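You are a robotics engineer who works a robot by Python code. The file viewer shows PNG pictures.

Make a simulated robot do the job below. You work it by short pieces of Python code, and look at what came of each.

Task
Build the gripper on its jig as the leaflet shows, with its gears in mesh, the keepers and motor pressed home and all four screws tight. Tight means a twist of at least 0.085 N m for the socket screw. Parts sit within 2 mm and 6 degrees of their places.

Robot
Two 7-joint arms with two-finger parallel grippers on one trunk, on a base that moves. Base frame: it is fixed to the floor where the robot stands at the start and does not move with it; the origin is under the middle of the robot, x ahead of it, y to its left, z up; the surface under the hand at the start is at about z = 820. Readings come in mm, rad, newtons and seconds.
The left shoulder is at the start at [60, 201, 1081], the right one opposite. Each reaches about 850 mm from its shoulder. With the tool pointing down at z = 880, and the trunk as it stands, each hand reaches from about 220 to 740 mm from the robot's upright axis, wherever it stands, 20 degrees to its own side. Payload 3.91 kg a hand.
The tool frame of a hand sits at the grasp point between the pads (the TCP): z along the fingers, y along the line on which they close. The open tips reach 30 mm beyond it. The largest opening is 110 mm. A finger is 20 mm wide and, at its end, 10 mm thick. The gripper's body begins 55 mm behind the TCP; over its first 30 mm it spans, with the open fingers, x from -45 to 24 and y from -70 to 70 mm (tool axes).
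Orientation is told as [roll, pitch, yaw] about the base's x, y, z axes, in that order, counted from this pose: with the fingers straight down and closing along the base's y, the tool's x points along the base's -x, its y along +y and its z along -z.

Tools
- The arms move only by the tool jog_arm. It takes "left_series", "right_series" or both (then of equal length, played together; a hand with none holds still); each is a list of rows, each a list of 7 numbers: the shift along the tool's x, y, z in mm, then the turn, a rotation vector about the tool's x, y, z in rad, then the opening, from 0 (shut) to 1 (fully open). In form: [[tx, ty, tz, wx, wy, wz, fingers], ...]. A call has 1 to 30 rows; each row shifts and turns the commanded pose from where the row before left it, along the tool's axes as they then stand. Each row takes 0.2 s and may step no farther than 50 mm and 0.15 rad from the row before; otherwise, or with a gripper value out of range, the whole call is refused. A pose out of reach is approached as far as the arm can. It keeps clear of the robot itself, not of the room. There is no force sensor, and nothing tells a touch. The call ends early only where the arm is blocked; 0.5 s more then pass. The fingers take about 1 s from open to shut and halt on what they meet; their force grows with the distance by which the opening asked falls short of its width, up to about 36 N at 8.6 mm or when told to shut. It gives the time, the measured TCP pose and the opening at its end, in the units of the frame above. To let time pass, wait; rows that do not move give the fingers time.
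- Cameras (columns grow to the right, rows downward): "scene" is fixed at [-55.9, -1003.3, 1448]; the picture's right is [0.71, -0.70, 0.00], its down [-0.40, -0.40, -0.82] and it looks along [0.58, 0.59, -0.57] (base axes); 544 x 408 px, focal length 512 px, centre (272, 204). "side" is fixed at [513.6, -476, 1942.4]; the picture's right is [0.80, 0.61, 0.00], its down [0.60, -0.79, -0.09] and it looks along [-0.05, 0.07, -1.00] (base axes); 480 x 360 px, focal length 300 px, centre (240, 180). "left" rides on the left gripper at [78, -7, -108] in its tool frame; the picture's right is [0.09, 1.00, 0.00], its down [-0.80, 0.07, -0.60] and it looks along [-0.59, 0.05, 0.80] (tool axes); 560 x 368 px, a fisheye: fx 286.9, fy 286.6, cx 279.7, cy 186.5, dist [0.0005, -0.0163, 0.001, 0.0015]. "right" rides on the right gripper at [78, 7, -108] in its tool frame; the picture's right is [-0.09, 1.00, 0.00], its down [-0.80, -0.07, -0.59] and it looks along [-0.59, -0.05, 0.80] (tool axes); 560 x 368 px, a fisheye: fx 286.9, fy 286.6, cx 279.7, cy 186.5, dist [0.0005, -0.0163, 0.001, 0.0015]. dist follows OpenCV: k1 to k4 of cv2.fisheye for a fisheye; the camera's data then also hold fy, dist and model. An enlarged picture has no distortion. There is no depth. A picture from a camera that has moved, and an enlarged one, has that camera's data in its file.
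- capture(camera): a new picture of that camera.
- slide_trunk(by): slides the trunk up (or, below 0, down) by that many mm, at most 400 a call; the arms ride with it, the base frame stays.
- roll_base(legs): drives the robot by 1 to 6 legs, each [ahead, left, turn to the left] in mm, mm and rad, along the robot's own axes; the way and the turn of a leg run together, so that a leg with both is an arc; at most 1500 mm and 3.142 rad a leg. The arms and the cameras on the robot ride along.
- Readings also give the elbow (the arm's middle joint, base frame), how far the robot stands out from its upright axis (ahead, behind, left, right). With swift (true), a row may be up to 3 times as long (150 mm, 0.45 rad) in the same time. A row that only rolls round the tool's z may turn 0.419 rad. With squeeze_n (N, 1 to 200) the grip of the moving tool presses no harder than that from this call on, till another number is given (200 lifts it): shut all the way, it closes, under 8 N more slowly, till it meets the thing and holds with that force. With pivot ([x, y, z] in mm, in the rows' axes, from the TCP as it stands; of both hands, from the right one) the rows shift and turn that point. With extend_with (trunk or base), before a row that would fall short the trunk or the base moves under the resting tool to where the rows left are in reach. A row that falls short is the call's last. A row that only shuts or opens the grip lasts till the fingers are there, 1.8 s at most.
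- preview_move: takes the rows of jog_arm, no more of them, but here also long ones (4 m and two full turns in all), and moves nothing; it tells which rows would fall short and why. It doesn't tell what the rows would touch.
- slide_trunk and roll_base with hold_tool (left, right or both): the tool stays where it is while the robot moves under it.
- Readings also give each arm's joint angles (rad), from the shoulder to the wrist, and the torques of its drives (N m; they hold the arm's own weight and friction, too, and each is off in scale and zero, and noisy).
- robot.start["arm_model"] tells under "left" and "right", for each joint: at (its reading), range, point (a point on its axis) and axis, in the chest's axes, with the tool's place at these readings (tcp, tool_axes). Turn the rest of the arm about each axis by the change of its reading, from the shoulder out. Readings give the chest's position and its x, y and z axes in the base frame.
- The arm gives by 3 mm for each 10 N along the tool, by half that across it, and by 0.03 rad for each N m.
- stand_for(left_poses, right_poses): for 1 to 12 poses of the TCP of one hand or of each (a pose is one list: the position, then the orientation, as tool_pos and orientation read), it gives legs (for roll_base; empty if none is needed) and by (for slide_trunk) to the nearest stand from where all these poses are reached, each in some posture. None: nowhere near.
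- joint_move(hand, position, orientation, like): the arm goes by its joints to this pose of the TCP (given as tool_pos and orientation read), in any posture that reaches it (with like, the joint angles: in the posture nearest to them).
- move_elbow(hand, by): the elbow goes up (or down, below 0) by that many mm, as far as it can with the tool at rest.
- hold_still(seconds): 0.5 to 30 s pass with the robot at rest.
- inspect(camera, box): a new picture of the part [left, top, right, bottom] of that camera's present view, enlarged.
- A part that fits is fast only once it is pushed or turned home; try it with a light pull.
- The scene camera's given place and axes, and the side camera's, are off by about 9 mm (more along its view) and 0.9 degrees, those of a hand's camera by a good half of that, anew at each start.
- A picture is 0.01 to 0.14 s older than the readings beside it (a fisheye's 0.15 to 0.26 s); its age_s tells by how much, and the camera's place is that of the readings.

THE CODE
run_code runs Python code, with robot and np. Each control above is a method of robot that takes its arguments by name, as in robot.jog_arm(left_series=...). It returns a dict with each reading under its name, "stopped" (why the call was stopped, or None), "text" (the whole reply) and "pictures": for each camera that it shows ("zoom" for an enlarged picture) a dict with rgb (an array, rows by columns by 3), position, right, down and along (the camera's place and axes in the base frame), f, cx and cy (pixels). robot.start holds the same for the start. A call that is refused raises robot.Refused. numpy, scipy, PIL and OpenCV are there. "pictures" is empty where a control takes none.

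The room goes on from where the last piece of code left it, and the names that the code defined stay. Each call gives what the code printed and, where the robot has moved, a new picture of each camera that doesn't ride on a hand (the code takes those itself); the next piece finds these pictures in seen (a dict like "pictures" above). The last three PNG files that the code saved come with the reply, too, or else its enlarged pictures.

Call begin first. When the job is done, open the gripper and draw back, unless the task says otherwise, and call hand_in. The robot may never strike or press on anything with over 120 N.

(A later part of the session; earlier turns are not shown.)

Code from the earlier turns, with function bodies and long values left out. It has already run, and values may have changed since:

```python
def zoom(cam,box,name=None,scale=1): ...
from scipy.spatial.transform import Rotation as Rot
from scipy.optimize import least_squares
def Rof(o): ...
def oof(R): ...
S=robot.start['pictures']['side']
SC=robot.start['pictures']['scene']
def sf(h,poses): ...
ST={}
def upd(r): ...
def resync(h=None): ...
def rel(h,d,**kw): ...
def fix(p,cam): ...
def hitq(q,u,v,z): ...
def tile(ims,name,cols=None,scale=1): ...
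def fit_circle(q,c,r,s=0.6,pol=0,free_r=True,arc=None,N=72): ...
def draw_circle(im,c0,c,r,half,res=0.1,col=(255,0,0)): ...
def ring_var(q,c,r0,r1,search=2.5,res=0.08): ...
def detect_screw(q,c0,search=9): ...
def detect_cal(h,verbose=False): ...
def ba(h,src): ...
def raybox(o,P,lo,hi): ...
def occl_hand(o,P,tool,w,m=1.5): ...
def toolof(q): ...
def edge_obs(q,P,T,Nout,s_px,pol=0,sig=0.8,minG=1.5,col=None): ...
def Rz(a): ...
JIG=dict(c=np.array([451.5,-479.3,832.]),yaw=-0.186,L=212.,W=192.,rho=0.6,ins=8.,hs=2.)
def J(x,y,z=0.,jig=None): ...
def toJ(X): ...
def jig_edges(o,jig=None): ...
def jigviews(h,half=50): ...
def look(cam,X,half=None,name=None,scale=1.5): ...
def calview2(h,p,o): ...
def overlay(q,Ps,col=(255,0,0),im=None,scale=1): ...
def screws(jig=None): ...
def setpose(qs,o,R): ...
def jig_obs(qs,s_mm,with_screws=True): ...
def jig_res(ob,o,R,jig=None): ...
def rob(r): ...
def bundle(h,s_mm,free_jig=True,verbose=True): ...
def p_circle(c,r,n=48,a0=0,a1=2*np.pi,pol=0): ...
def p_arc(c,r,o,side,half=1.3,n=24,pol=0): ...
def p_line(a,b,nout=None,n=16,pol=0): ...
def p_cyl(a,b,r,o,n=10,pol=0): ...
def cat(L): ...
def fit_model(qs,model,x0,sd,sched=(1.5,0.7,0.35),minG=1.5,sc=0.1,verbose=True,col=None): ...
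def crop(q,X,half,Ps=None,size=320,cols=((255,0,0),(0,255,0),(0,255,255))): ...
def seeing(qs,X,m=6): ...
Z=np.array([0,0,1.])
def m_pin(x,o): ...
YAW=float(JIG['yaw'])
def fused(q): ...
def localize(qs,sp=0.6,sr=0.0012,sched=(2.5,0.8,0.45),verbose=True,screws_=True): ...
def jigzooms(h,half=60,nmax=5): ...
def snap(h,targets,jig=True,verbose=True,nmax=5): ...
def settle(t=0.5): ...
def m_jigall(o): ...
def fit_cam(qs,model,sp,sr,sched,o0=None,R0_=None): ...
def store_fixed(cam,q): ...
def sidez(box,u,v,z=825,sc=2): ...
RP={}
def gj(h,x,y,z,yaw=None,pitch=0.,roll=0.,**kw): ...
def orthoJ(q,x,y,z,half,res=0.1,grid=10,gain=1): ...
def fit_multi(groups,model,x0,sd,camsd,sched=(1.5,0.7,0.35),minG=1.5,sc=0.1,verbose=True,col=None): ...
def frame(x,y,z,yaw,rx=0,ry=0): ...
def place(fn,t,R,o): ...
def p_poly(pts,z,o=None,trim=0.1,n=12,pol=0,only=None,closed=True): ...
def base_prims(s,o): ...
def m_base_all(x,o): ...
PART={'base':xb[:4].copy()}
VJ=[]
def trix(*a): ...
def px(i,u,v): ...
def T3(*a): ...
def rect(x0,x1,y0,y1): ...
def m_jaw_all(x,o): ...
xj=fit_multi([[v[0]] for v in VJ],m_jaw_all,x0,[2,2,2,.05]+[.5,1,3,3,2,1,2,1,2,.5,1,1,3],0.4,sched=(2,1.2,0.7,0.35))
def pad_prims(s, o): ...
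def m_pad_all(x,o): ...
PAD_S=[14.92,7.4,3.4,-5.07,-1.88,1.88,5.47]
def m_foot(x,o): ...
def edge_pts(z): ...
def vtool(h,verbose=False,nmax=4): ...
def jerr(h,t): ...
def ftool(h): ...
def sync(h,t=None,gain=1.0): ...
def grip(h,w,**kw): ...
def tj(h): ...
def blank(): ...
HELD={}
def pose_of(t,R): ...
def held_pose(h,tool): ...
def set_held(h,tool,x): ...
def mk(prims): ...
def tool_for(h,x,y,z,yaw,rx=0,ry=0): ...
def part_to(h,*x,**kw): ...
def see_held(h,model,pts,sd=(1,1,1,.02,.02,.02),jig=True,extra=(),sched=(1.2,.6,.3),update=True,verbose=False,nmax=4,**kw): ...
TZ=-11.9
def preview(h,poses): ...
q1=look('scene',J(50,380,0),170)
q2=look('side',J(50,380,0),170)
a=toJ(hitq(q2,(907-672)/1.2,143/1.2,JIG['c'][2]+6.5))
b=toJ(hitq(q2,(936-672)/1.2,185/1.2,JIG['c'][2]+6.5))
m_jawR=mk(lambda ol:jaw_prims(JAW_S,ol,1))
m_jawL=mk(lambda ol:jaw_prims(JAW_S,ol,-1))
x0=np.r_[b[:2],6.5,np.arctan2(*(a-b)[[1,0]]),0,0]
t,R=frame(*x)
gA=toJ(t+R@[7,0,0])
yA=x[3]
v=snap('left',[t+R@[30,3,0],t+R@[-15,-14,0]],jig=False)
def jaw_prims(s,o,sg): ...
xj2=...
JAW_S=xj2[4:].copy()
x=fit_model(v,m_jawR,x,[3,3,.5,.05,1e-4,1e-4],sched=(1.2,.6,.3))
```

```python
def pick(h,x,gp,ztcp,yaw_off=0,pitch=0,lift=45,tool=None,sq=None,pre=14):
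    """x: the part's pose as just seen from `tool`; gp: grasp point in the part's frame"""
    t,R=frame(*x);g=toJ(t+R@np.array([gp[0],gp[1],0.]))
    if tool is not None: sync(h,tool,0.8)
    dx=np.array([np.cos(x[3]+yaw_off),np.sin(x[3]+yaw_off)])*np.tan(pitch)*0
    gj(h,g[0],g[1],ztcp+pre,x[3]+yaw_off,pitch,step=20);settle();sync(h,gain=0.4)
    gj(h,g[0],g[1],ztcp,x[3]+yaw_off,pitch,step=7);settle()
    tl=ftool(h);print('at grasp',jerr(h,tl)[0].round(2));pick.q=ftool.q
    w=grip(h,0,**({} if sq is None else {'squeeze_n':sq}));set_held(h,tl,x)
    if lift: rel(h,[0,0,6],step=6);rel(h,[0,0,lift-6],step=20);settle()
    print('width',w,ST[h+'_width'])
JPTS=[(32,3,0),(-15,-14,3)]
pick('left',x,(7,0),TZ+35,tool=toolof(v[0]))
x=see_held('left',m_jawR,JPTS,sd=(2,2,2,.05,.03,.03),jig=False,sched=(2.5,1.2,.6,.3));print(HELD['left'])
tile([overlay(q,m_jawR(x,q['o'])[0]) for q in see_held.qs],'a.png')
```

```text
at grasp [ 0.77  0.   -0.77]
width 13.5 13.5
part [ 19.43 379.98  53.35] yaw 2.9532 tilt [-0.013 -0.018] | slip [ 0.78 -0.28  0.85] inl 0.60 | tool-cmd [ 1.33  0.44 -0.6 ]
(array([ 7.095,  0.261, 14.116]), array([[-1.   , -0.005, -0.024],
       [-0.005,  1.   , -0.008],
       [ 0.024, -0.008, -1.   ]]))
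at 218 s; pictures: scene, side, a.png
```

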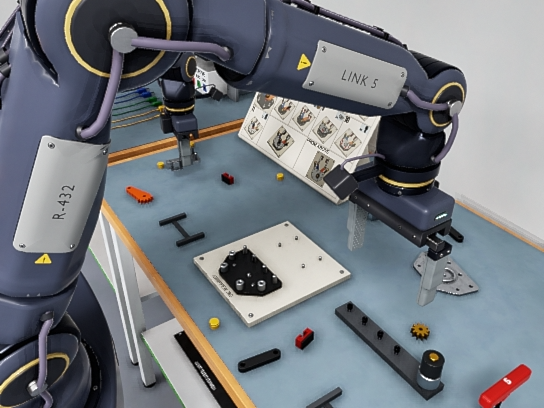

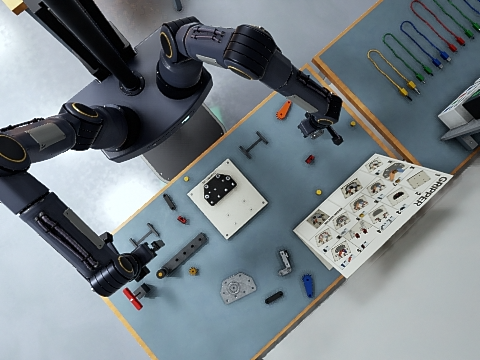

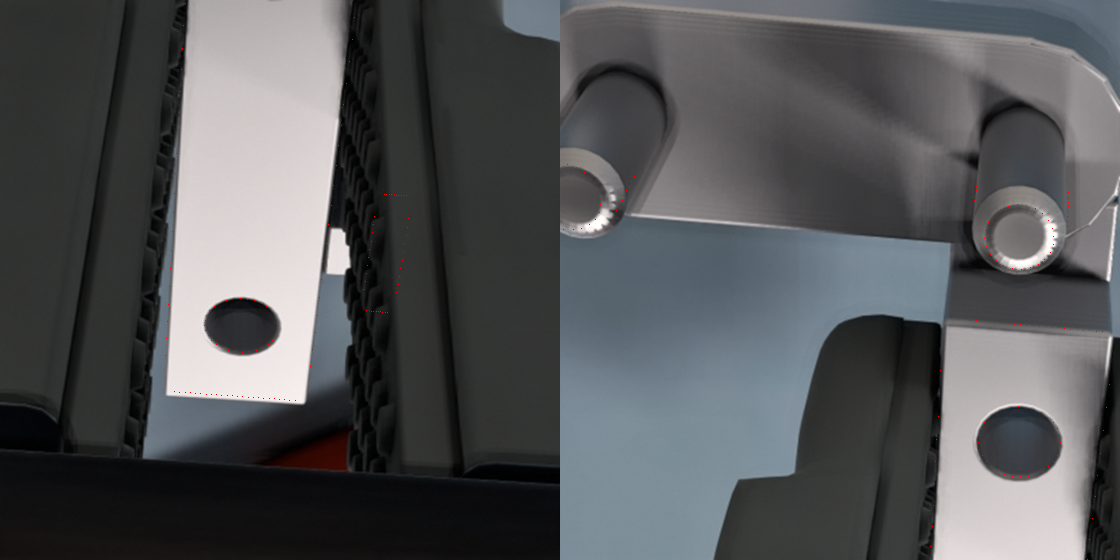

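```python
gj('left',10,300,110,2.2);gj('left',30,150,110,1.0)
part_to('left',47.2,-38,65,0);sync('left');part_to('left',47.2,-38,32,0);settle()
qsn=look('scene',J(55,-45,28),45)
x=see_held('left',m_jawR,JPTS+[(-22,-34,5)],sd=(2,2,2,.05,.03,.03),extra=[qsn],sched=(1.5,.8,.4,.3),verbose=True);print(HELD['left'])
tile([overlay(q,m_jawR(x,q['o'])[0]) for q in see_held.qs[:2]]+[crop(qsn,J(55,-45,28),45,m_jawR(x,qsn['o'])[0],560)],'a.png',3,0.9)
```

```text
loc left shift [-0.853 -0.738 -0.164] rot [-0.516  1.697 -1.492] sides [26  0 73 74] screws 1 med 0.016 inl 0.99
fit [ 48.367 -37.515  27.85   -0.005  -0.019  -0.022] sd [0.02  0.015 0.03  0.    0.002 0.001] | n,inl: [(35, 0.86), (119, 0.64), (39, 0.31), (266, 0.35)]
part [ 48.37 -37.52  27.85] yaw -0.0047 tilt [-0.019 -0.022] | slip [ 1.85 -0.02 -2.9 ] inl 0.46 | tool-cmd [-0.69  0.44 -1.25]
(array([ 5.32 ,  0.261, 17.058]), array([[-1.   , -0.004, -0.002],
       [-0.004,  1.   ,  0.013],
       [ 0.002,  0.013, -1.   ]]))
at 226 s; pictures: scene, side, a.png
```

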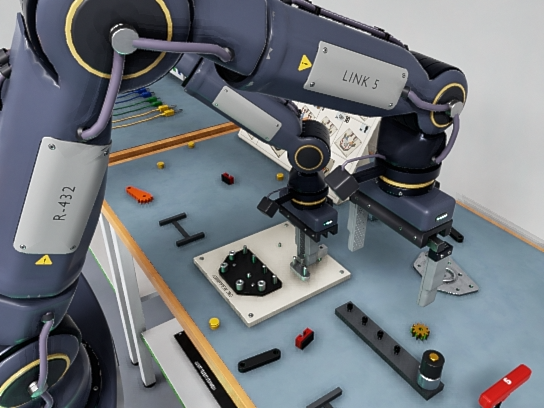

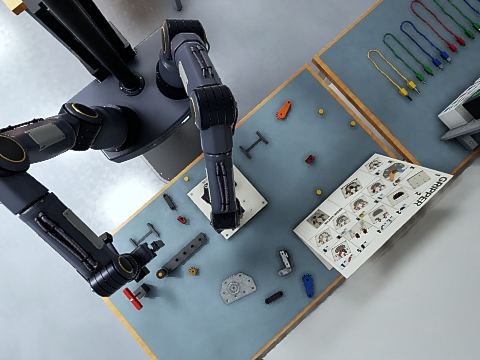

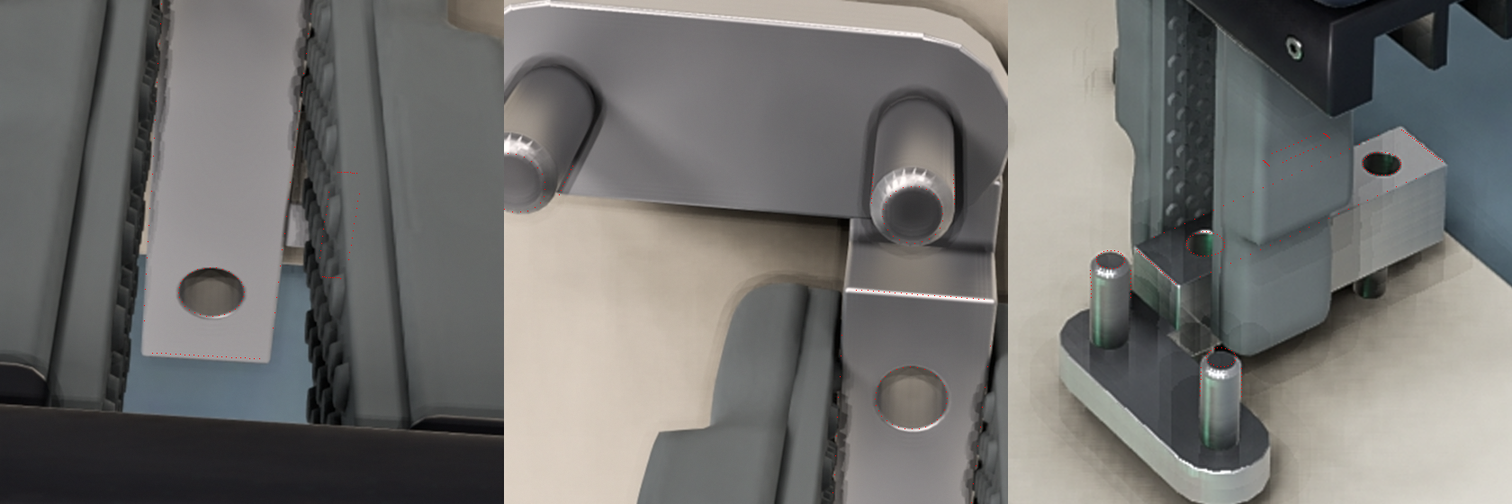

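```python
JAW_S[3]=49.9
sync('left',see_held.tool,0.6)
part_to('left',47.2,-38,29,0);settle()
def seejaw(h,model,sg,z):
    qsn=look('scene',J(55,-45*sg,z),45)
    x=see_held(h,model,[(32,3*sg,0),(-15,-14*sg,3)],sd=(1,1,1,.02,.02,.02),extra=[qsn],sched=(.8,.4,.3))
    tile([overlay(q,model(x,q['o'])[0]) for q in see_held.qs[:2]]+[crop(qsn,J(55,-45*sg,z),45,model(x,qsn['o'])[0],560)],'a.png',3,0.8)
    return x
x=seejaw('left',m_jawR,1,28);print(HELD['left'])
```

```text
part [ 46.65 -38.28  28.59] yaw 0.0045 tilt [0.01  0.003] | slip [-0.07  0.02  0.15] inl 0.50 | tool-cmd [-0.49 -0.24 -0.56]
(array([ 5.386,  0.288, 16.904]), array([[-1.   , -0.003, -0.005],
       [-0.003,  1.   ,  0.   ],
       [ 0.005,  0.   , -1.   ]]))
at 227 s; pictures: scene, side, a.png
```

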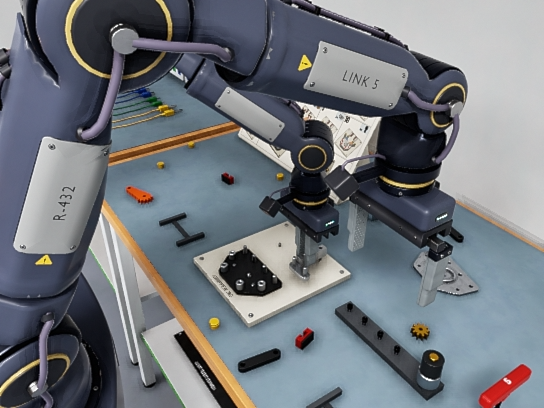

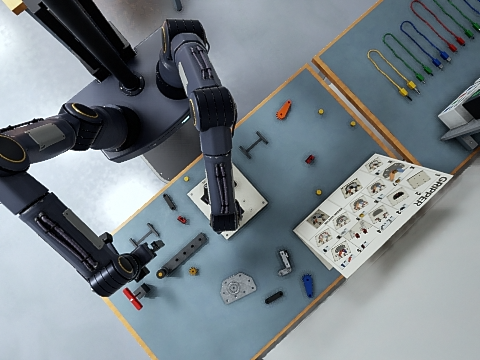

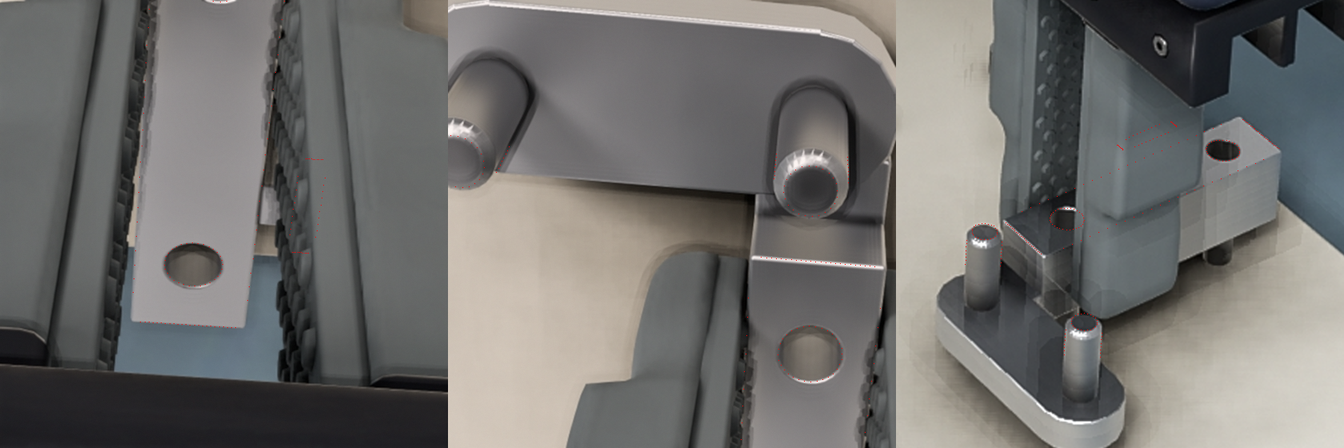

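```python
sync('left',see_held.tool,0.5)
part_to('left',47.2,-38,22.5,0,step=2);settle();x=seejaw('left',m_jawR,1,22)
if x[2]<24.3 and abs(x[4])<0.025 and abs(x[5])<0.025:
    sync('left',see_held.tool,0.4);part_to('left',47.2,-38,17.8,0,step=2);settle();x=seejaw('left',m_jawR,1,18)
```

```text
part [ 47.27 -38.2   21.61] yaw -0.0036 tilt [ 0.003 -0.001] | slip [-0.12 -0.02  0.03] inl 0.59 | tool-cmd [ 0.22 -0.19 -0.92]
part [ 47.08 -38.16  17.85] yaw -0.0042 tilt [ 0.004 -0.001] | slip [-0.03  0.04  0.02] inl 0.59 | tool-cmd [-0.12 -0.28  0.03]
at 229 s; pictures: scene, side, a.png
```

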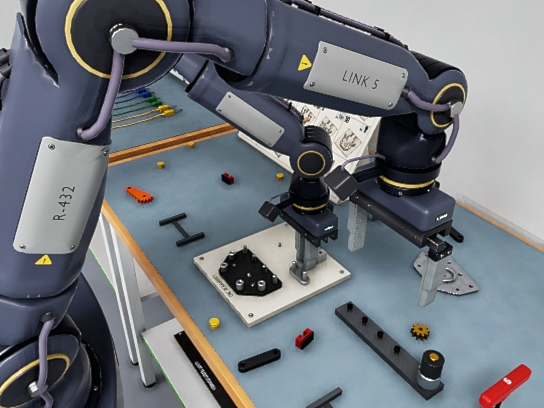

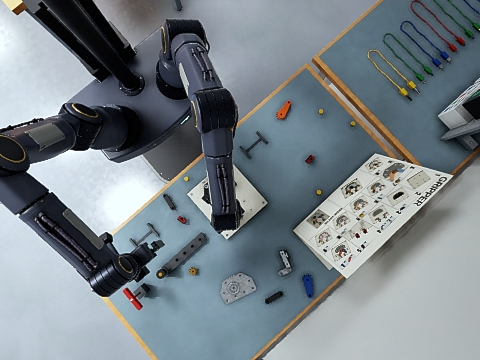

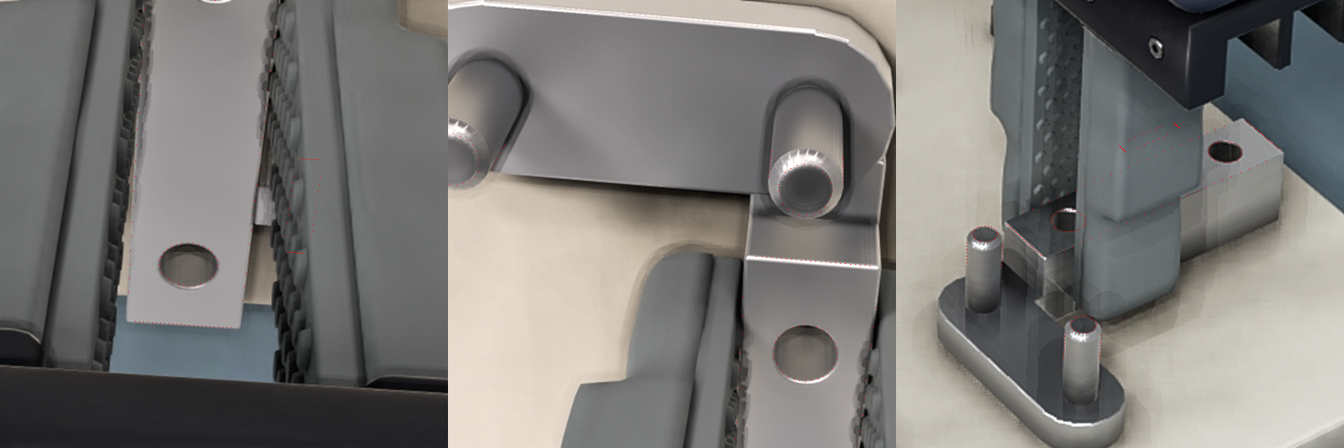

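```python
grip('left',28);rel('left',[0,0,45],step=20);settle()
t,R=frame(47.1,-38.1,18,0)
qs=snap('left',[t+R@[30,3,0],t+R@[-15,-14,0]]);qsn=look('scene',J(55,-45,15),45)
PART['jawR']=fit_model(qs+[qsn],m_jawR,[47.1,-38.1,18,0,0,0],[1,1,1,.02,.02,.02],sched=(.8,.4,.3))
gj('left',-60,120,230,0);gj('right',-150,-260,250,0)
Sq=fix(S,'side');SCq=fix(SC,'scene')
print('leg foot',toJ(hitq(SCq,127.2,384.6,0)),toJ(hitq(SCq,113,363,0)),'other table',toJ(hitq(Sq,100,75,0)),toJ(hitq(Sq,22,10,750)))
print('table edge',toJ(hitq(Sq,98.7,264.4,819)),toJ(hitq(Sq,211.6,166.7,819)),toJ(hitq(Sq,290,80,819)))
print('shelf corner if z=',[(z,toJ(hitq(SCq,120,333.5,z)).round(0).tolist()) for z in(150,200,250,300)])
r=robot.capture(camera='side')['pictures']['side'];rs=robot.capture(camera='scene')['pictures']['scene']
qa=zoom('side',[60,0,300,200],'a.png',2)
for hh,p,o in[('left',J(420,15,22),[0,-0.35,YAW]),('left',J(375,-109,22),[0,-0.1,YAW]),('left',J(311,7,23),[0,0,YAW])]:
    print(sf(hh,[list(map(float,p))+list(map(float,o))]))
```

```text
loc left shift [-0.922 -1.167 -0.512] rot [-0.502 -0.511 -0.486] sides [48  0 74 64] screws 1 med 0.024 inl 0.97
fit [ 47.028 -38.253  17.766  -0.002  -0.001  -0.004] sd [0.014 0.011 0.024 0.    0.001 0.001] | n,inl: [(162, 0.78), (156, 0.65), (249, 0.59)]
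leg foot [-194.643  572.733 -831.2  ] [-203.631  686.418 -831.2  ] other table [-1225.248  -104.35   -831.2  ] [-1161.515  -123.536   -81.2  ]
table edge [-131.055 -507.21   -12.2  ] [-128.481   33.896  -12.2  ] [-181.465  478.394  -12.2  ]
shelf corner if z= [(150, [-164.0, 658.0, -681.0]), (200, [-173.0, 609.0, -631.0]), (250, [-183.0, 561.0, -581.0]), (300, [-192.0, 512.0, -531.0])]
(None, None)
(None, None)
([[0.0, 0.0, -1.047]], 0.0)
at 236 s; pictures: scene, side, a.png
```

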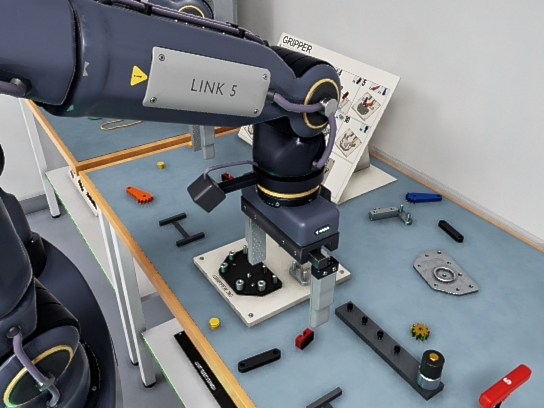

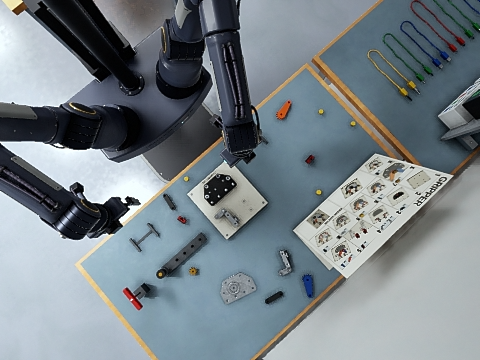

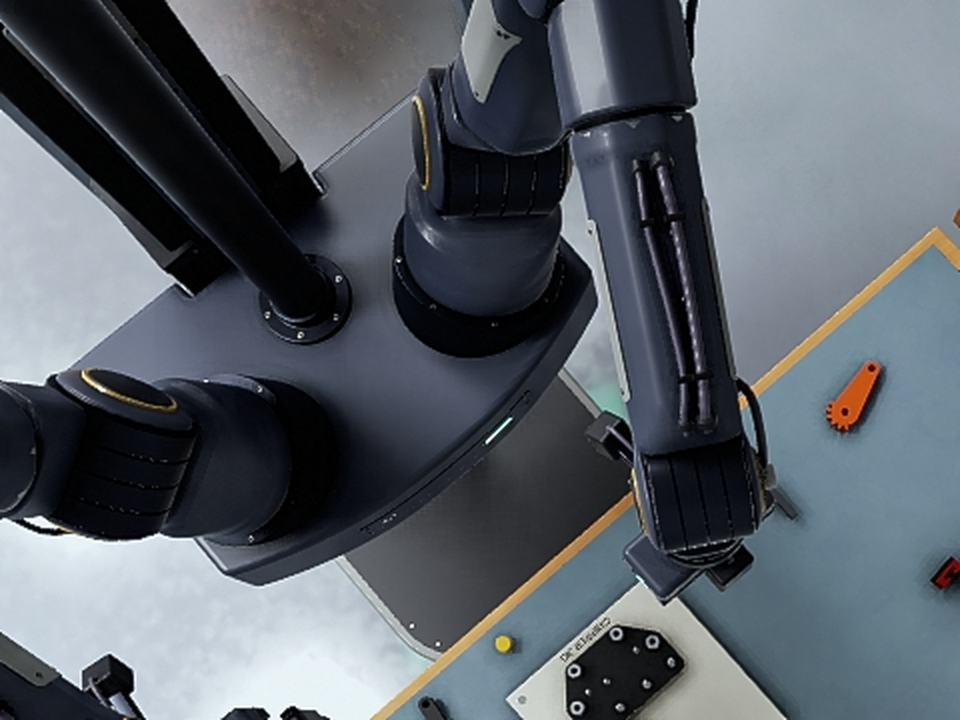

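```python
qa=fix(qa,'side')
for u,v in[(430,650),(345,555),(560,368),(632,468)]:
    print((u,v),[toJ(hitq(qa,u/2,v/2,z)).round(0).tolist() for z in(200,300)])
print(ST['stands out'],toJ([ST['robot x, y, heading'][0],ST['robot x, y, heading'][1],0]))
AM=robot.start['arm_model']
def fk(h,q):
    m=AM[h];p=np.array(m['tcp'],float);R=np.array(m['tool_axes'],float).T;el=np.array(m['point'][3],float)
    for i in range(6,-1,-1):
        a=np.array(m['axis'][i],float);Q=Rot.from_rotvec(a/np.linalg.norm(a)*(q[i]-m['at'][i])).as_matrix();c=np.array(m['point'][i],float)
        p=c+Q@(p-c);R=Q@R
        if i<3:el=c+Q@(el-c)
    return p,R,el
p,R,el=fk('left',ST['left_joint angles']);Cx=np.array(ST['chest axes']).T
print(Cx@p+ST['chest position'],ST['left_tool_pos'],oof(Cx@R),ST['left_orientation'])
q0=look('scene',J(-180,300,-560),400,'a.png',2)
f=ftool('left');f2=ftool.q;ftool('right');tile([f2['rgb'],ftool.q['rgb']],'b.png')
```

```text
(430, 650) [[-346.0, -206.0, -631.0], [-322.0, -193.0, -531.0]]
(345, 555) [[-555.0, -209.0, -631.0], [-520.0, -196.0, -531.0]]
(560, 368) [[-559.0, 256.0, -631.0], [-524.0, 242.0, -531.0]]
(632, 468) [[-354.0, 234.0, -631.0], [-330.0, 221.0, -531.0]]
[479.0, 287.0, 315.0, 386.0] [-487.42    14.553 -831.2  ]
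[ 409.747 -348.188 1061.369] [413.2, -349.3, 1060.1] [-0.002 -0.003 -0.183] [0.0, -0.001, -0.183]
at 236 s; pictures: a.png, b.png
```

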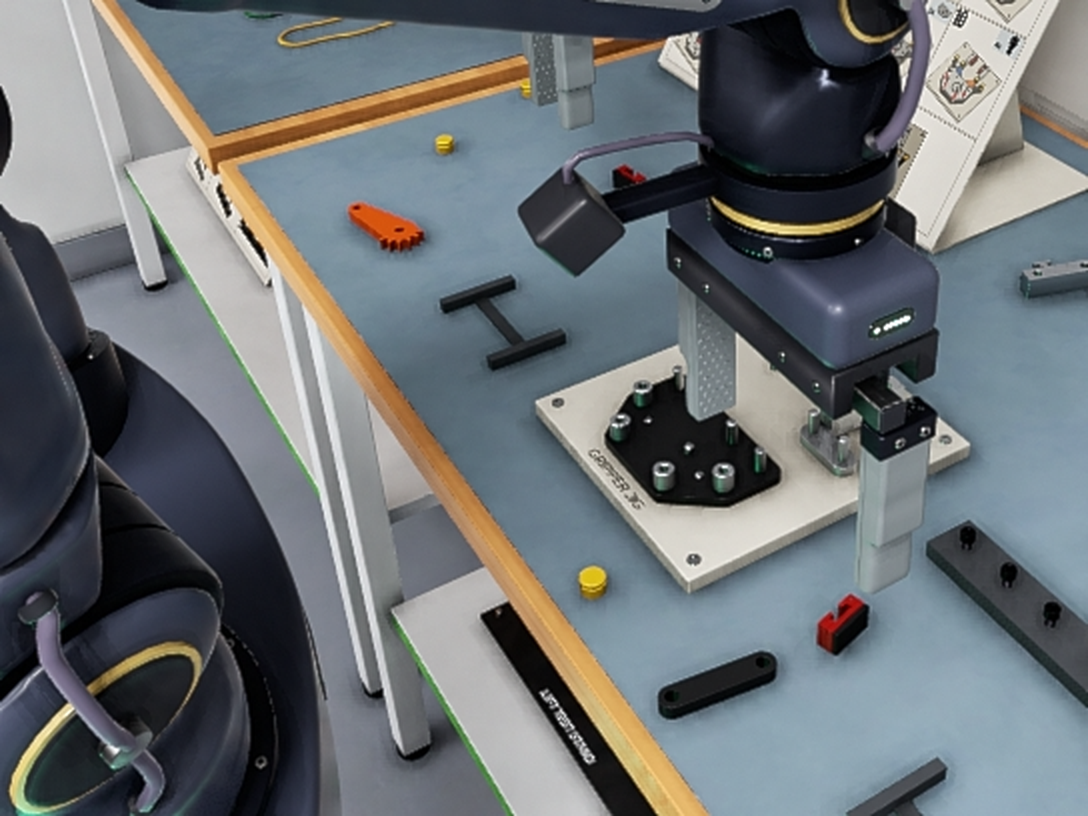

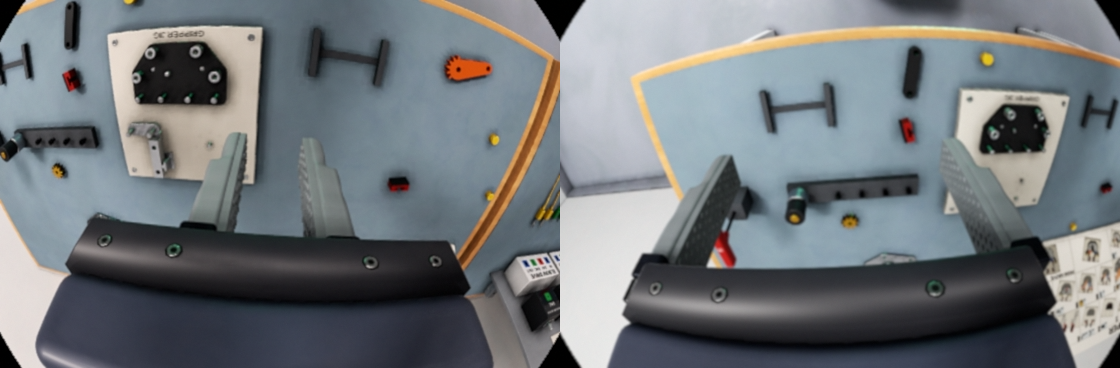

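```python
for u,v in[(425,30),(405,100),(340,165),(415,0)]:
    print((u,v),[hitq(Sq,200+u/6,80+v/6,z).round(0).tolist() for z in(200,300)])
for u,v in[(150,625),(230,650),(375,815),(0,690)]:
    print('scene',(u,v),[hitq(SCq,150+(u-544)/3.163,279+(v-408)/3.163,z).round(0).tolist() for z in(200,300)])
def ik(h,base,pose,q0=None,chestz=1081):
    bx,by,bh=base;x,y,z,yaw,pitch=pose[:5];roll=pose[5] if len(pose)>5 else 0
    C_=J(bx,by,0);C_[2]=chestz;Rc=Rz(YAW+bh);pt=Rc.T@(J(x,y,z)-C_);Rt=Rc.T@Rof([roll,pitch,YAW+yaw])
    rg=np.array(AM[h]['range']);best=None
    for j7 in([0,2,-2] if q0 is None else [None]):
        qi=np.array(AM[h]['at'],float) if q0 is None else np.array(q0,float)
        if j7 is not None:qi[6]=j7
        def f(q):
            p,R,el=fk(h,q);return np.r_[p-pt,200*Rot.from_matrix(R@Rt.T).as_rotvec(),0.3*(q-qi)]
        o=least_squares(f,qi,bounds=(rg[:,0]+.03,rg[:,1]-.03),max_nfev=60)
        if best is None or o.cost<best.cost:best=o
    return round(float(np.linalg.norm(best.fun[:6])),1),best.x.round(2)
for base in[(-487,14,-1.1),(-460,14,-1.3)]:
  for pose in[(420,15,20,0,-0.3),(420,15,20,0,-0.45),(375,-109,20,0,-0.2),(375,-109,20,0,-0.35),(311,7,23,-0.3,0),(254,-194,20,0,0),(54,38,36,0,0)]:
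    print(base,pose,ik('left',base,pose))
blank()
```

```text
(425, 30) [[204.0, 208.0, 200.0], [222.0, 169.0, 300.0]]
(405, 100) [[232.0, 139.0, 200.0], [248.0, 104.0, 300.0]]
(340, 165) [[222.0, 47.0, 200.0], [239.0, 17.0, 300.0]]
(415, 0) [[178.0, 226.0, 200.0], [197.0, 186.0, 300.0]]
scene (150, 625) [[150.0, 306.0, 200.0], [134.0, 201.0, 300.0]]
scene (230, 650) [[193.0, 221.0, 200.0], [173.0, 123.0, 300.0]]
scene (375, 815) [[204.0, -42.0, 200.0], [183.0, -119.0, 300.0]]
scene (0, 690) [[17.0, 326.0, 200.0], [11.0, 220.0, 300.0]]
(-487, 14, -1.1) (420, 15, 20, 0, -0.3) (0.0, array([ 1.  ,  1.17, -0.14,  0.32, -0.07,  1.05,  0.08]))
(-487, 14, -1.1) (420, 15, 20, 0, -0.45) (0.0, array([ 0.94,  1.03, -0.26,  0.67,  0.02,  0.7 ,  0.06]))
(-487, 14, -1.1) (375, -109, 20, 0, -0.2) (0.0, array([ 0.78,  1.16, -0.22,  0.41, -0.09,  1.12,  0.29]))
(-487, 14, -1.1) (375, -109, 20, 0, -0.35) (0.0, array([ 0.73,  1.04, -0.24,  0.72, -0.17,  0.8 ,  0.36]))
(-487, 14, -1.1) (311, 7, 23, -0.3, 0) (0.0, array([ 0.89,  0.92, -0.29,  0.84,  0.05,  1.1 , -0.24]))
(-487, 14, -1.1) (254, -194, 20, 0, 0) (0.0, array([ 0.5 ,  1.  , -0.37,  0.87,  0.04,  1.07,  0.41]))
(-487, 14, -1.1) (54, 38, 36, 0, 0) (0.0, array([ 0.49,  0.39, -0.64,  2.06,  0.14,  0.45, -0.08]))
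(-460, 14, -1.3) (420, 15, 20, 0, -0.3) (0.0, array([ 1.21,  0.96, -0.25,  0.71,  0.15,  0.85, -0.06]))
(-460, 14, -1.3) (420, 15, 20, 0, -0.45) (0.0, array([ 1.18,  0.88, -0.27,  0.92,  0.19,  0.57, -0.11]))
(-460, 14, -1.3) (375, -109, 20, 0, -0.2) (0.0, array([ 0.94,  0.94, -0.36,  0.82,  0.11,  0.9 ,  0.16]))
(-460, 14, -1.3) (375, -109, 20, 0, -0.35) (0.0, array([ 0.87,  0.87, -0.42,  1.02,  0.12,  0.64,  0.17]))
(-460, 14, -1.3) (311, 7, 23, -0.3, 0) (0.0, array([ 1.08,  0.8 , -0.41,  1.06,  0.24,  0.99, -0.42]))
(-460, 14, -1.3) (254, -194, 20, 0, 0) (0.0, array([ 0.64,  0.83, -0.47,  1.16,  0.17,  0.93,  0.29]))
(-460, 14, -1.3) (54, 38, 36, 0, 0) (0.0, array([ 0.8 ,  0.3 , -0.66,  2.17,  0.33,  0.4 , -0.38]))
at 236 s; pictures: a.png
```

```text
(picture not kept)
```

```python
def basej():
    b=ST['robot x, y, heading'];p=toJ([b[0],b[1],0]);return np.array([p[0],p[1],(b[2]-YAW+np.pi)%(2*np.pi)-np.pi])
def base_shift(x,y):
    b=basej();d=Rz(-b[2])@[x-b[0],y-b[1],0];r=upd(robot.roll_base(legs=[[float(d[0]),float(d[1]),0.]]));resync();return basej()
def base_turn(hd):
    r=upd(robot.roll_base(legs=[[0.,0.,float(hd-basej()[2])]]));resync();return basej()
print(base_shift(-550,14));print(base_turn(-1.3));print(base_shift(-500,10));print(ST['time_s'],ST['stands out'],tj('left'),tj('right'))
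qa=zoom('side',[60,0,300,200],'a.png',2)
```

```text
[-555.78    14.15    -0.013]
[-553.291   16.643   -1.315]
[-496.215    4.898   -1.306]
241.8 [479.0, 287.0, 316.0, 385.0] (array([-283.8, -376.4,  230.1]), array([-0.001, -0.001, -1.299])) (array([-674. , -391.5,  251. ]), array([ 0.001,  0.001, -1.301]))
at 242 s; pictures: scene, side, a.png
```

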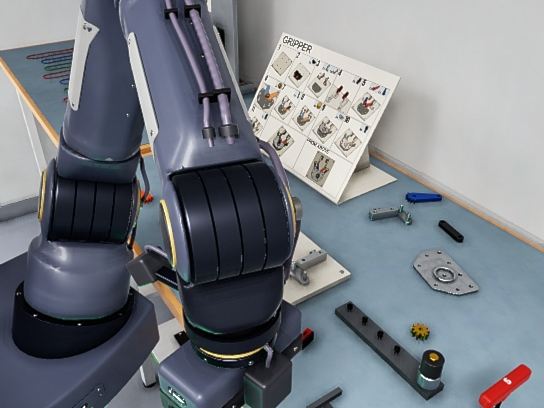

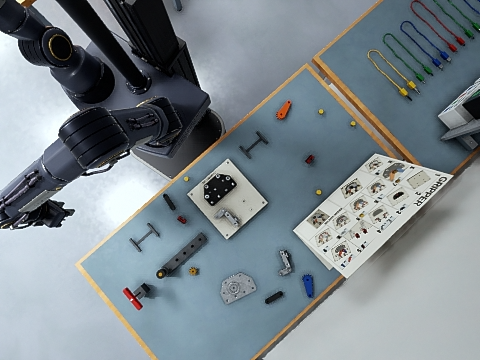

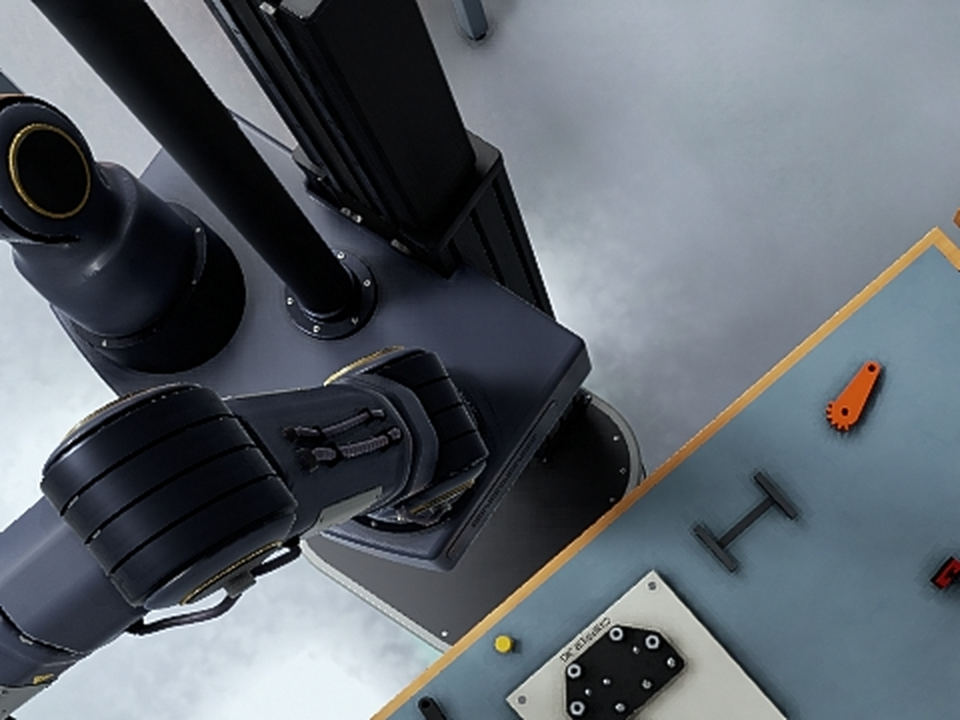

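```python
qa=fix(qa,'side')
print('chest corner',toJ(hitq(qa,445/2,572/2,830)),'base',[toJ(hitq(qa,u/2,v/2,200)).round(0).tolist() for u,v in[(645,475),(600,398),(450,650),(320,570)]])
print(base_shift(-478,8))
gj('left',-50,-200,220,-0.8);sync('left');gj('left',200,-50,150,-0.3);sync('left');gj('left',270,-20,110,-0.3);settle()
print(ST['left_joint angles'],sync('left'))
ftool('left');tile([ftool.q['rgb']],'a.png',1,2)
```

```text
chest corner [-250.255  -61.62    -1.2  ] base [[-331.0, 242.0, -631.0], [-477.0, 272.0, -631.0], [-324.0, -182.0, -631.0], [-563.0, -255.0, -631.0]]
[-480.464   15.429   -1.307]
[0.852, 0.639, -0.675, 1.155, 0.344, 1.119, -0.445] (array([ 1.046, -2.112,  1.33 ]), array([ 0.535, -3.668, -1.581]))
at 249 s; pictures: scene, side, a.png
```

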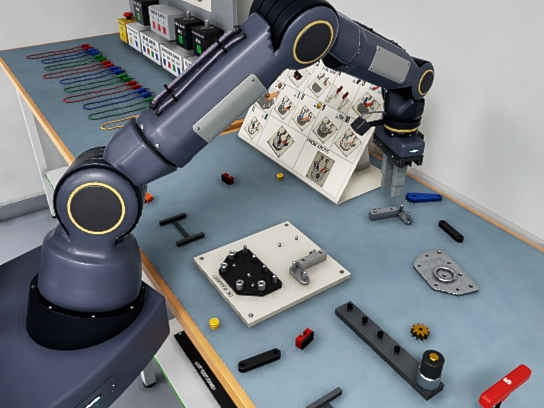

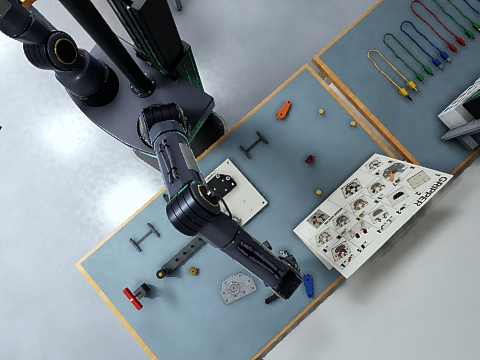

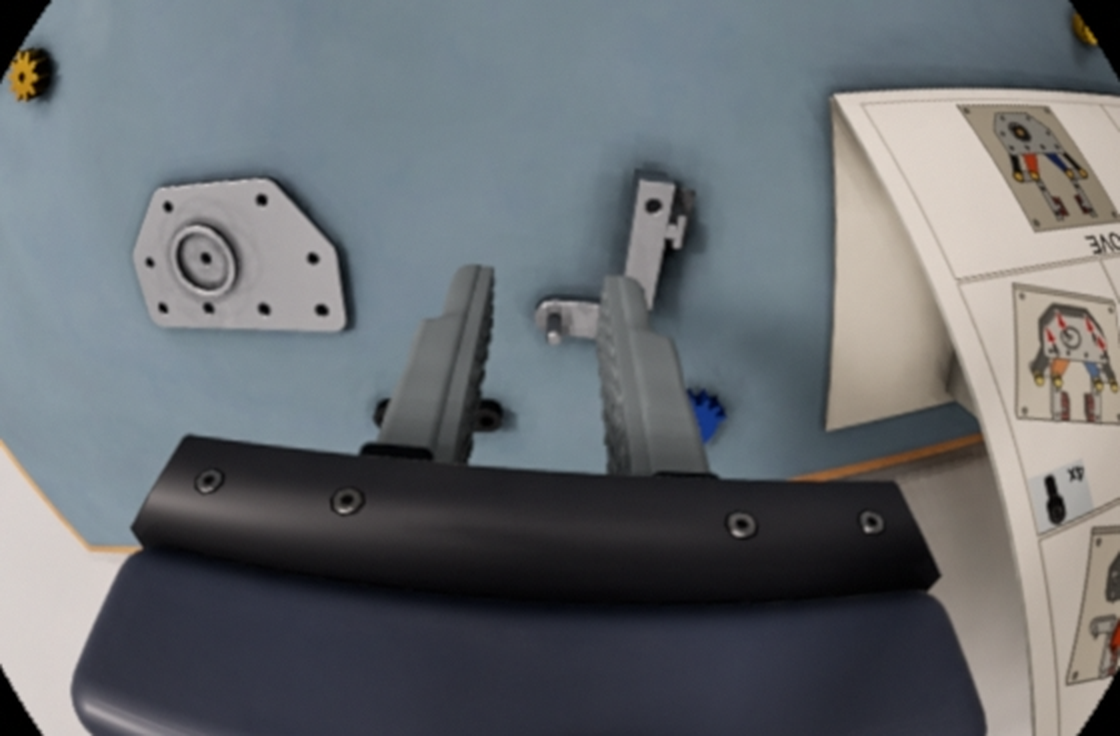

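```python
a=toJ(RP['jB_h1']);b=toJ(RP['jB_h2']);x0=np.r_[b[:2],6.2,np.arctan2(*(a-b)[[1,0]]),0,0]
t,R=frame(*x0);g=toJ(t+R@[7,0,0]);yB=x0[3]
print(preview('left',[(270,-30,110,1.2),(g[0],g[1],90,yB),(g[0],g[1],23,yB),(g[0],g[1],90,yB),(200,-20,100,1.2),(54,38,70,0),(54,38,35,0)]))
gj('left',270,-30,110,1.2,g=40/110);gj('left',g[0],g[1],90,yB);sync('left');gj('left',g[0],g[1],70,yB);settle()
v=snap('left',[t+R@[30,-3,0],t+R@[-15,14,0]],jig=False)
x=fit_model(v,m_jawL,x0,[3,3,.05,.05,1e-4,1e-4],sched=(3,1.5,.6,.3))
tile([overlay(q,m_jawL(x,q['o'])[0]) for q in v],'a.png');print(ST['left_joint angles'])
```

```text
every row is in reach
fit [315.648   5.999   6.351   2.837   0.      0.   ] sd [0.029 0.013 0.045 0.    0.    0.   ] | n,inl: [(175, 0.54), (155, 0.3)]
[0.841, 0.963, -1.176, 0.948, 0.913, 1.295, 2.442]
at 256 s; pictures: scene, side, a.png
```

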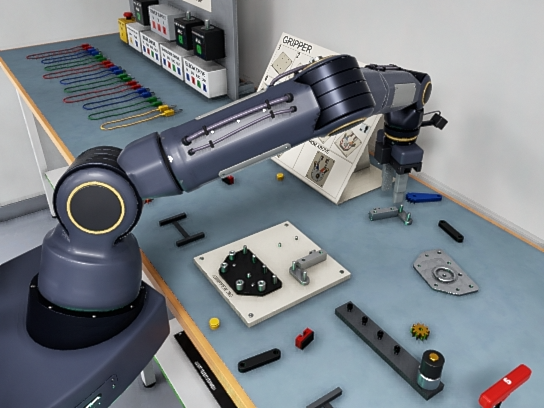

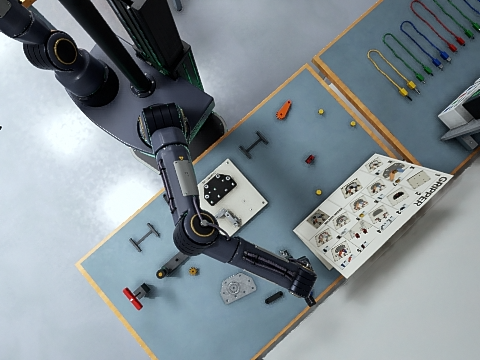

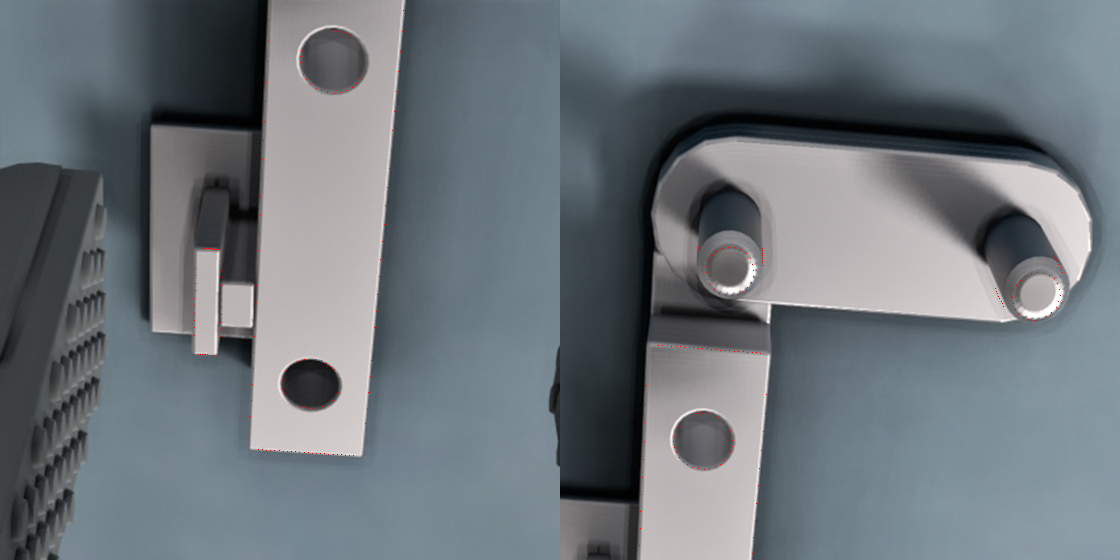

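```python
pick('left',x,(7,0),TZ+35,tool=toolof(v[0]));print(HELD['left'],toJ(ST['left_elbow']))
gj('left',290,-20,100,yB);gj('left',200,-20,100,1.2);print(toJ(ST['left_elbow']))
part_to('left',47.2,38,70,0);sync('left');part_to('left',47.2,38,32,0);settle();print(toJ(ST['left_elbow']),ST['left_joint angles'])
qsn=look('scene',J(55,45,28),45)
x=see_held('left',m_jawL,[(32,-3,0),(-15,14,3)],sd=(1.5,1,1,.02,.02,.02),extra=[qsn],sched=(1.8,.8,.4,.3),verbose=True);print(HELD['left'])
tile([overlay(q,m_jawL(x,q['o'])[0]) for q in see_held.qs[:2]]+[crop(qsn,J(55,45,28),45,m_jawL(x,qsn['o'])[0],560)],'a.png',3,0.8)
```

```text
at grasp [ 0.53 -0.62 -0.96]
width 13.3 13.3
(array([ 6.219, -0.418, 15.82 ]), array([[-1.   , -0.003,  0.006],
       [-0.003,  1.   ,  0.   ],
       [-0.006,  0.   , -1.   ]])) [  28.019 -106.179  362.5  ]
[ -47.817 -100.233  479.9  ]
[-81.307 -20.077 527.4  ] [0.778, 0.307, -0.724, 2.093, 0.354, 0.492, -0.419]
loc left shift [0.216 0.054 0.194] rot [-0.653  0.024  0.309] sides [23  0 57 70] screws 1 med 0.024 inl 0.98
fit [46.626 37.175 31.21  -0.002 -0.002  0.002] sd [0.021 0.016 0.033 0.001 0.002 0.001] | n,inl: [(33, 0.82), (114, 0.8), (269, 0.4)]
part [46.63 37.18 31.21] yaw -0.0021 tilt [-0.002  0.002] | slip [-1.47  0.71  0.39] inl 0.54 | tool-cmd [ 0.86 -1.47 -1.17]
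(array([ 7.694,  0.294, 15.43 ]), array([[-1.   , -0.003,  0.001],
       [-0.003,  1.   , -0.003],
       [-0.001, -0.003, -1.   ]]))
at 269 s; pictures: scene, side, a.png
```

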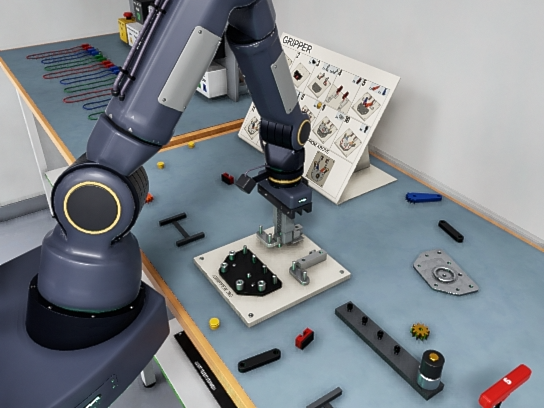

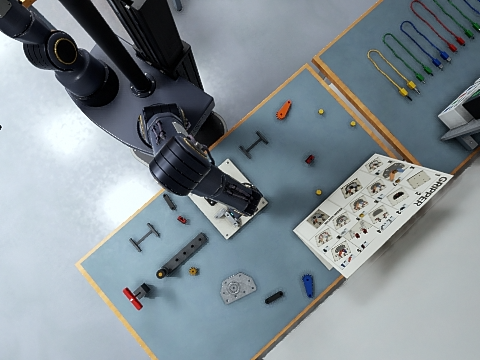

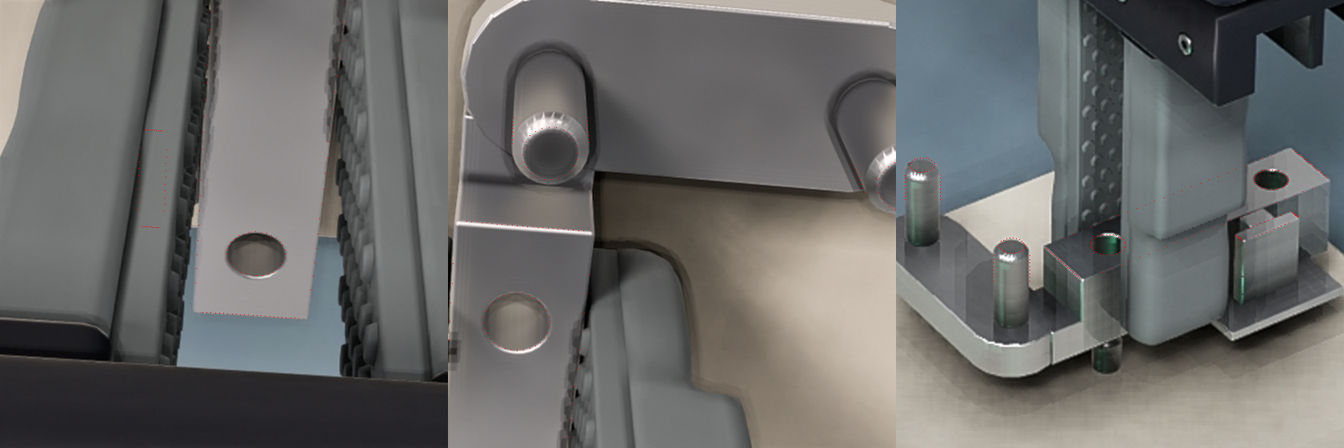

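```python
sync('left',see_held.tool,0.7)
part_to('left',47.2,38,28.5,0);settle();x=seejaw('left',m_jawL,-1,28)
if np.hypot(x[0]-47.2,x[1]-38)<1.3:
    sync('left',see_held.tool,0.5);part_to('left',47.2,38,22.5,0,step=2);settle();x=seejaw('left',m_jawL,-1,22)
    if x[2]<24.0 and abs(x[4])<0.025 and abs(x[5])<0.025:
        sync('left',see_held.tool,0.4);part_to('left',47.2,38,17.7,0,step=2);settle();x=seejaw('left',m_jawL,-1,18)
```

```text
part [47.99 37.7  28.83] yaw -0.0014 tilt [-0.006 -0.001] | slip [ 0.16  0.   -0.33] inl 0.55 | tool-cmd [ 0.66 -0.27  0.65]
part [46.85 38.12 22.25] yaw -0.0019 tilt [-0.003 -0.006] | slip [-0.1  -0.02  0.2 ] inl 0.54 | tool-cmd [-0.34  0.11 -0.4 ]
part [46.89 37.66 18.22] yaw -0.0011 tilt [ 0.011 -0.001] | slip [-0.04 -0.    0.03] inl 0.58 | tool-cmd [-0.28 -0.39  0.5 ]
at 273 s; pictures: scene, side, a.png
```

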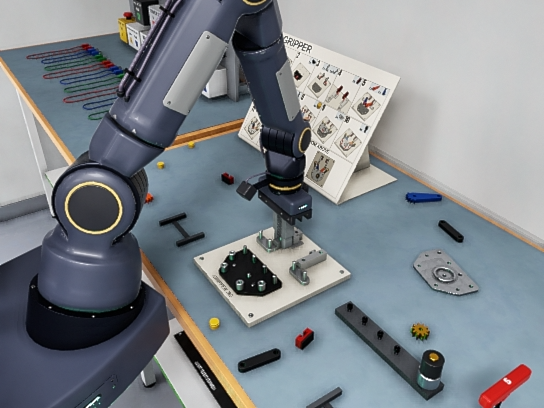

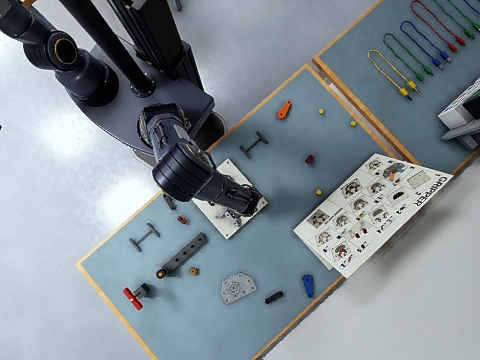

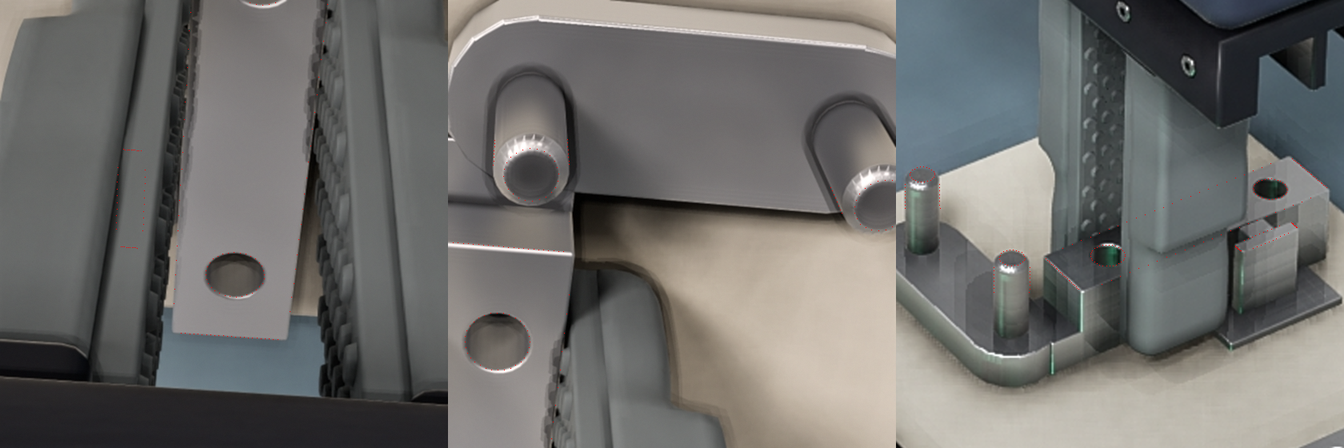

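```python
grip('left',28);rel('left',[0,0,45],step=20);gj('left',70,0,75,0,g=50/110);settle()
qs=snap('left',[J(77,32,18),J(32,52,20),J(77,-32,18),J(32,-52,20)]);sync('left',toolof(qs[0]))
for n,m,sg in[('jawL',m_jawL,1),('jawR',m_jawR,-1)]:
    PART[n]=fit_model(qs+[look('scene',J(55,45*sg,15),45)],m,[47.1,38*sg,18,0,0,0],[1,1,1,.02,.02,.02],sched=(.8,.4,.3))
m_pad=mk(lambda ol:pad_prims(PAD_S,ol));RED=(1,-0.5,-0.5)
x0=np.r_[PART['padA'],0,0];t,R=frame(*x0);g=toJ(t+R@[0,6,0]);yP=x0[3]+np.pi/2
gj('left',60,200,100,1.6);gj('left',g[0],g[1],90,yP);sync('left');gj('left',g[0],g[1],60,yP);settle()
v=snap('left',[t],jig=False);qsn=look('scene',t)
x=fit_model(v,m_pad,x0,[3,3,.05,.05,1e-4,1e-4],sched=(2.5,1.2,.6,.3),col=RED)
x2=fit_model([qsn],m_pad,x0,[3,3,.05,.05,1e-4,1e-4],sched=(1.2,.6,.3),col=RED)
def padbox(x,H): t,R=frame(*x);return place(lambda ol:p_poly(rect(-15,15,-5.07,5.47),-H,n=10),t,R,t)[0]
tile([overlay(v[0],m_pad(x,v[0]['o'])[0],(0,255,0)),crop(qsn,t-9*Z,22,[m_pad(x2,qsn['o'])[0],padbox(x2,18)],560,((0,255,0),(0,255,255)))],'a.png');print(ST['left_joint angles'])
```

```text
loc left shift [-0.203 -1.176 -0.568] rot [-1.338 -0.088 -0.269] sides [51  0 80 78] screws 2 med 0.013 inl 0.97
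fit [46.898 37.905 17.816 -0.004  0.003 -0.006] sd [0.015 0.016 0.026 0.001 0.001 0.001] | n,inl: [(78, 0.88), (157, 0.67), (280, 0.64)]
fit [ 46.93  -38.357  17.867  -0.001   0.004  -0.001] sd [0.011 0.011 0.019 0.    0.001 0.001] | n,inl: [(81, 0.46), (155, 0.62), (280, 0.6)]
fit [ 92.627 322.967   7.353   1.718  -0.     -0.   ] sd [0.028 0.015 0.049 0.002 0.    0.   ] | n,inl: [(120, 0.96)]
fit [ 93.838 322.837   7.331   1.715  -0.      0.   ] sd [0.048 0.081 0.05  0.003 0.    0.   ] | n,inl: [(120, 0.83)]
[1.365, 0.834, -1.203, 1.496, 1.115, 1.189, 1.868]
at 286 s; pictures: scene, side, a.png
```

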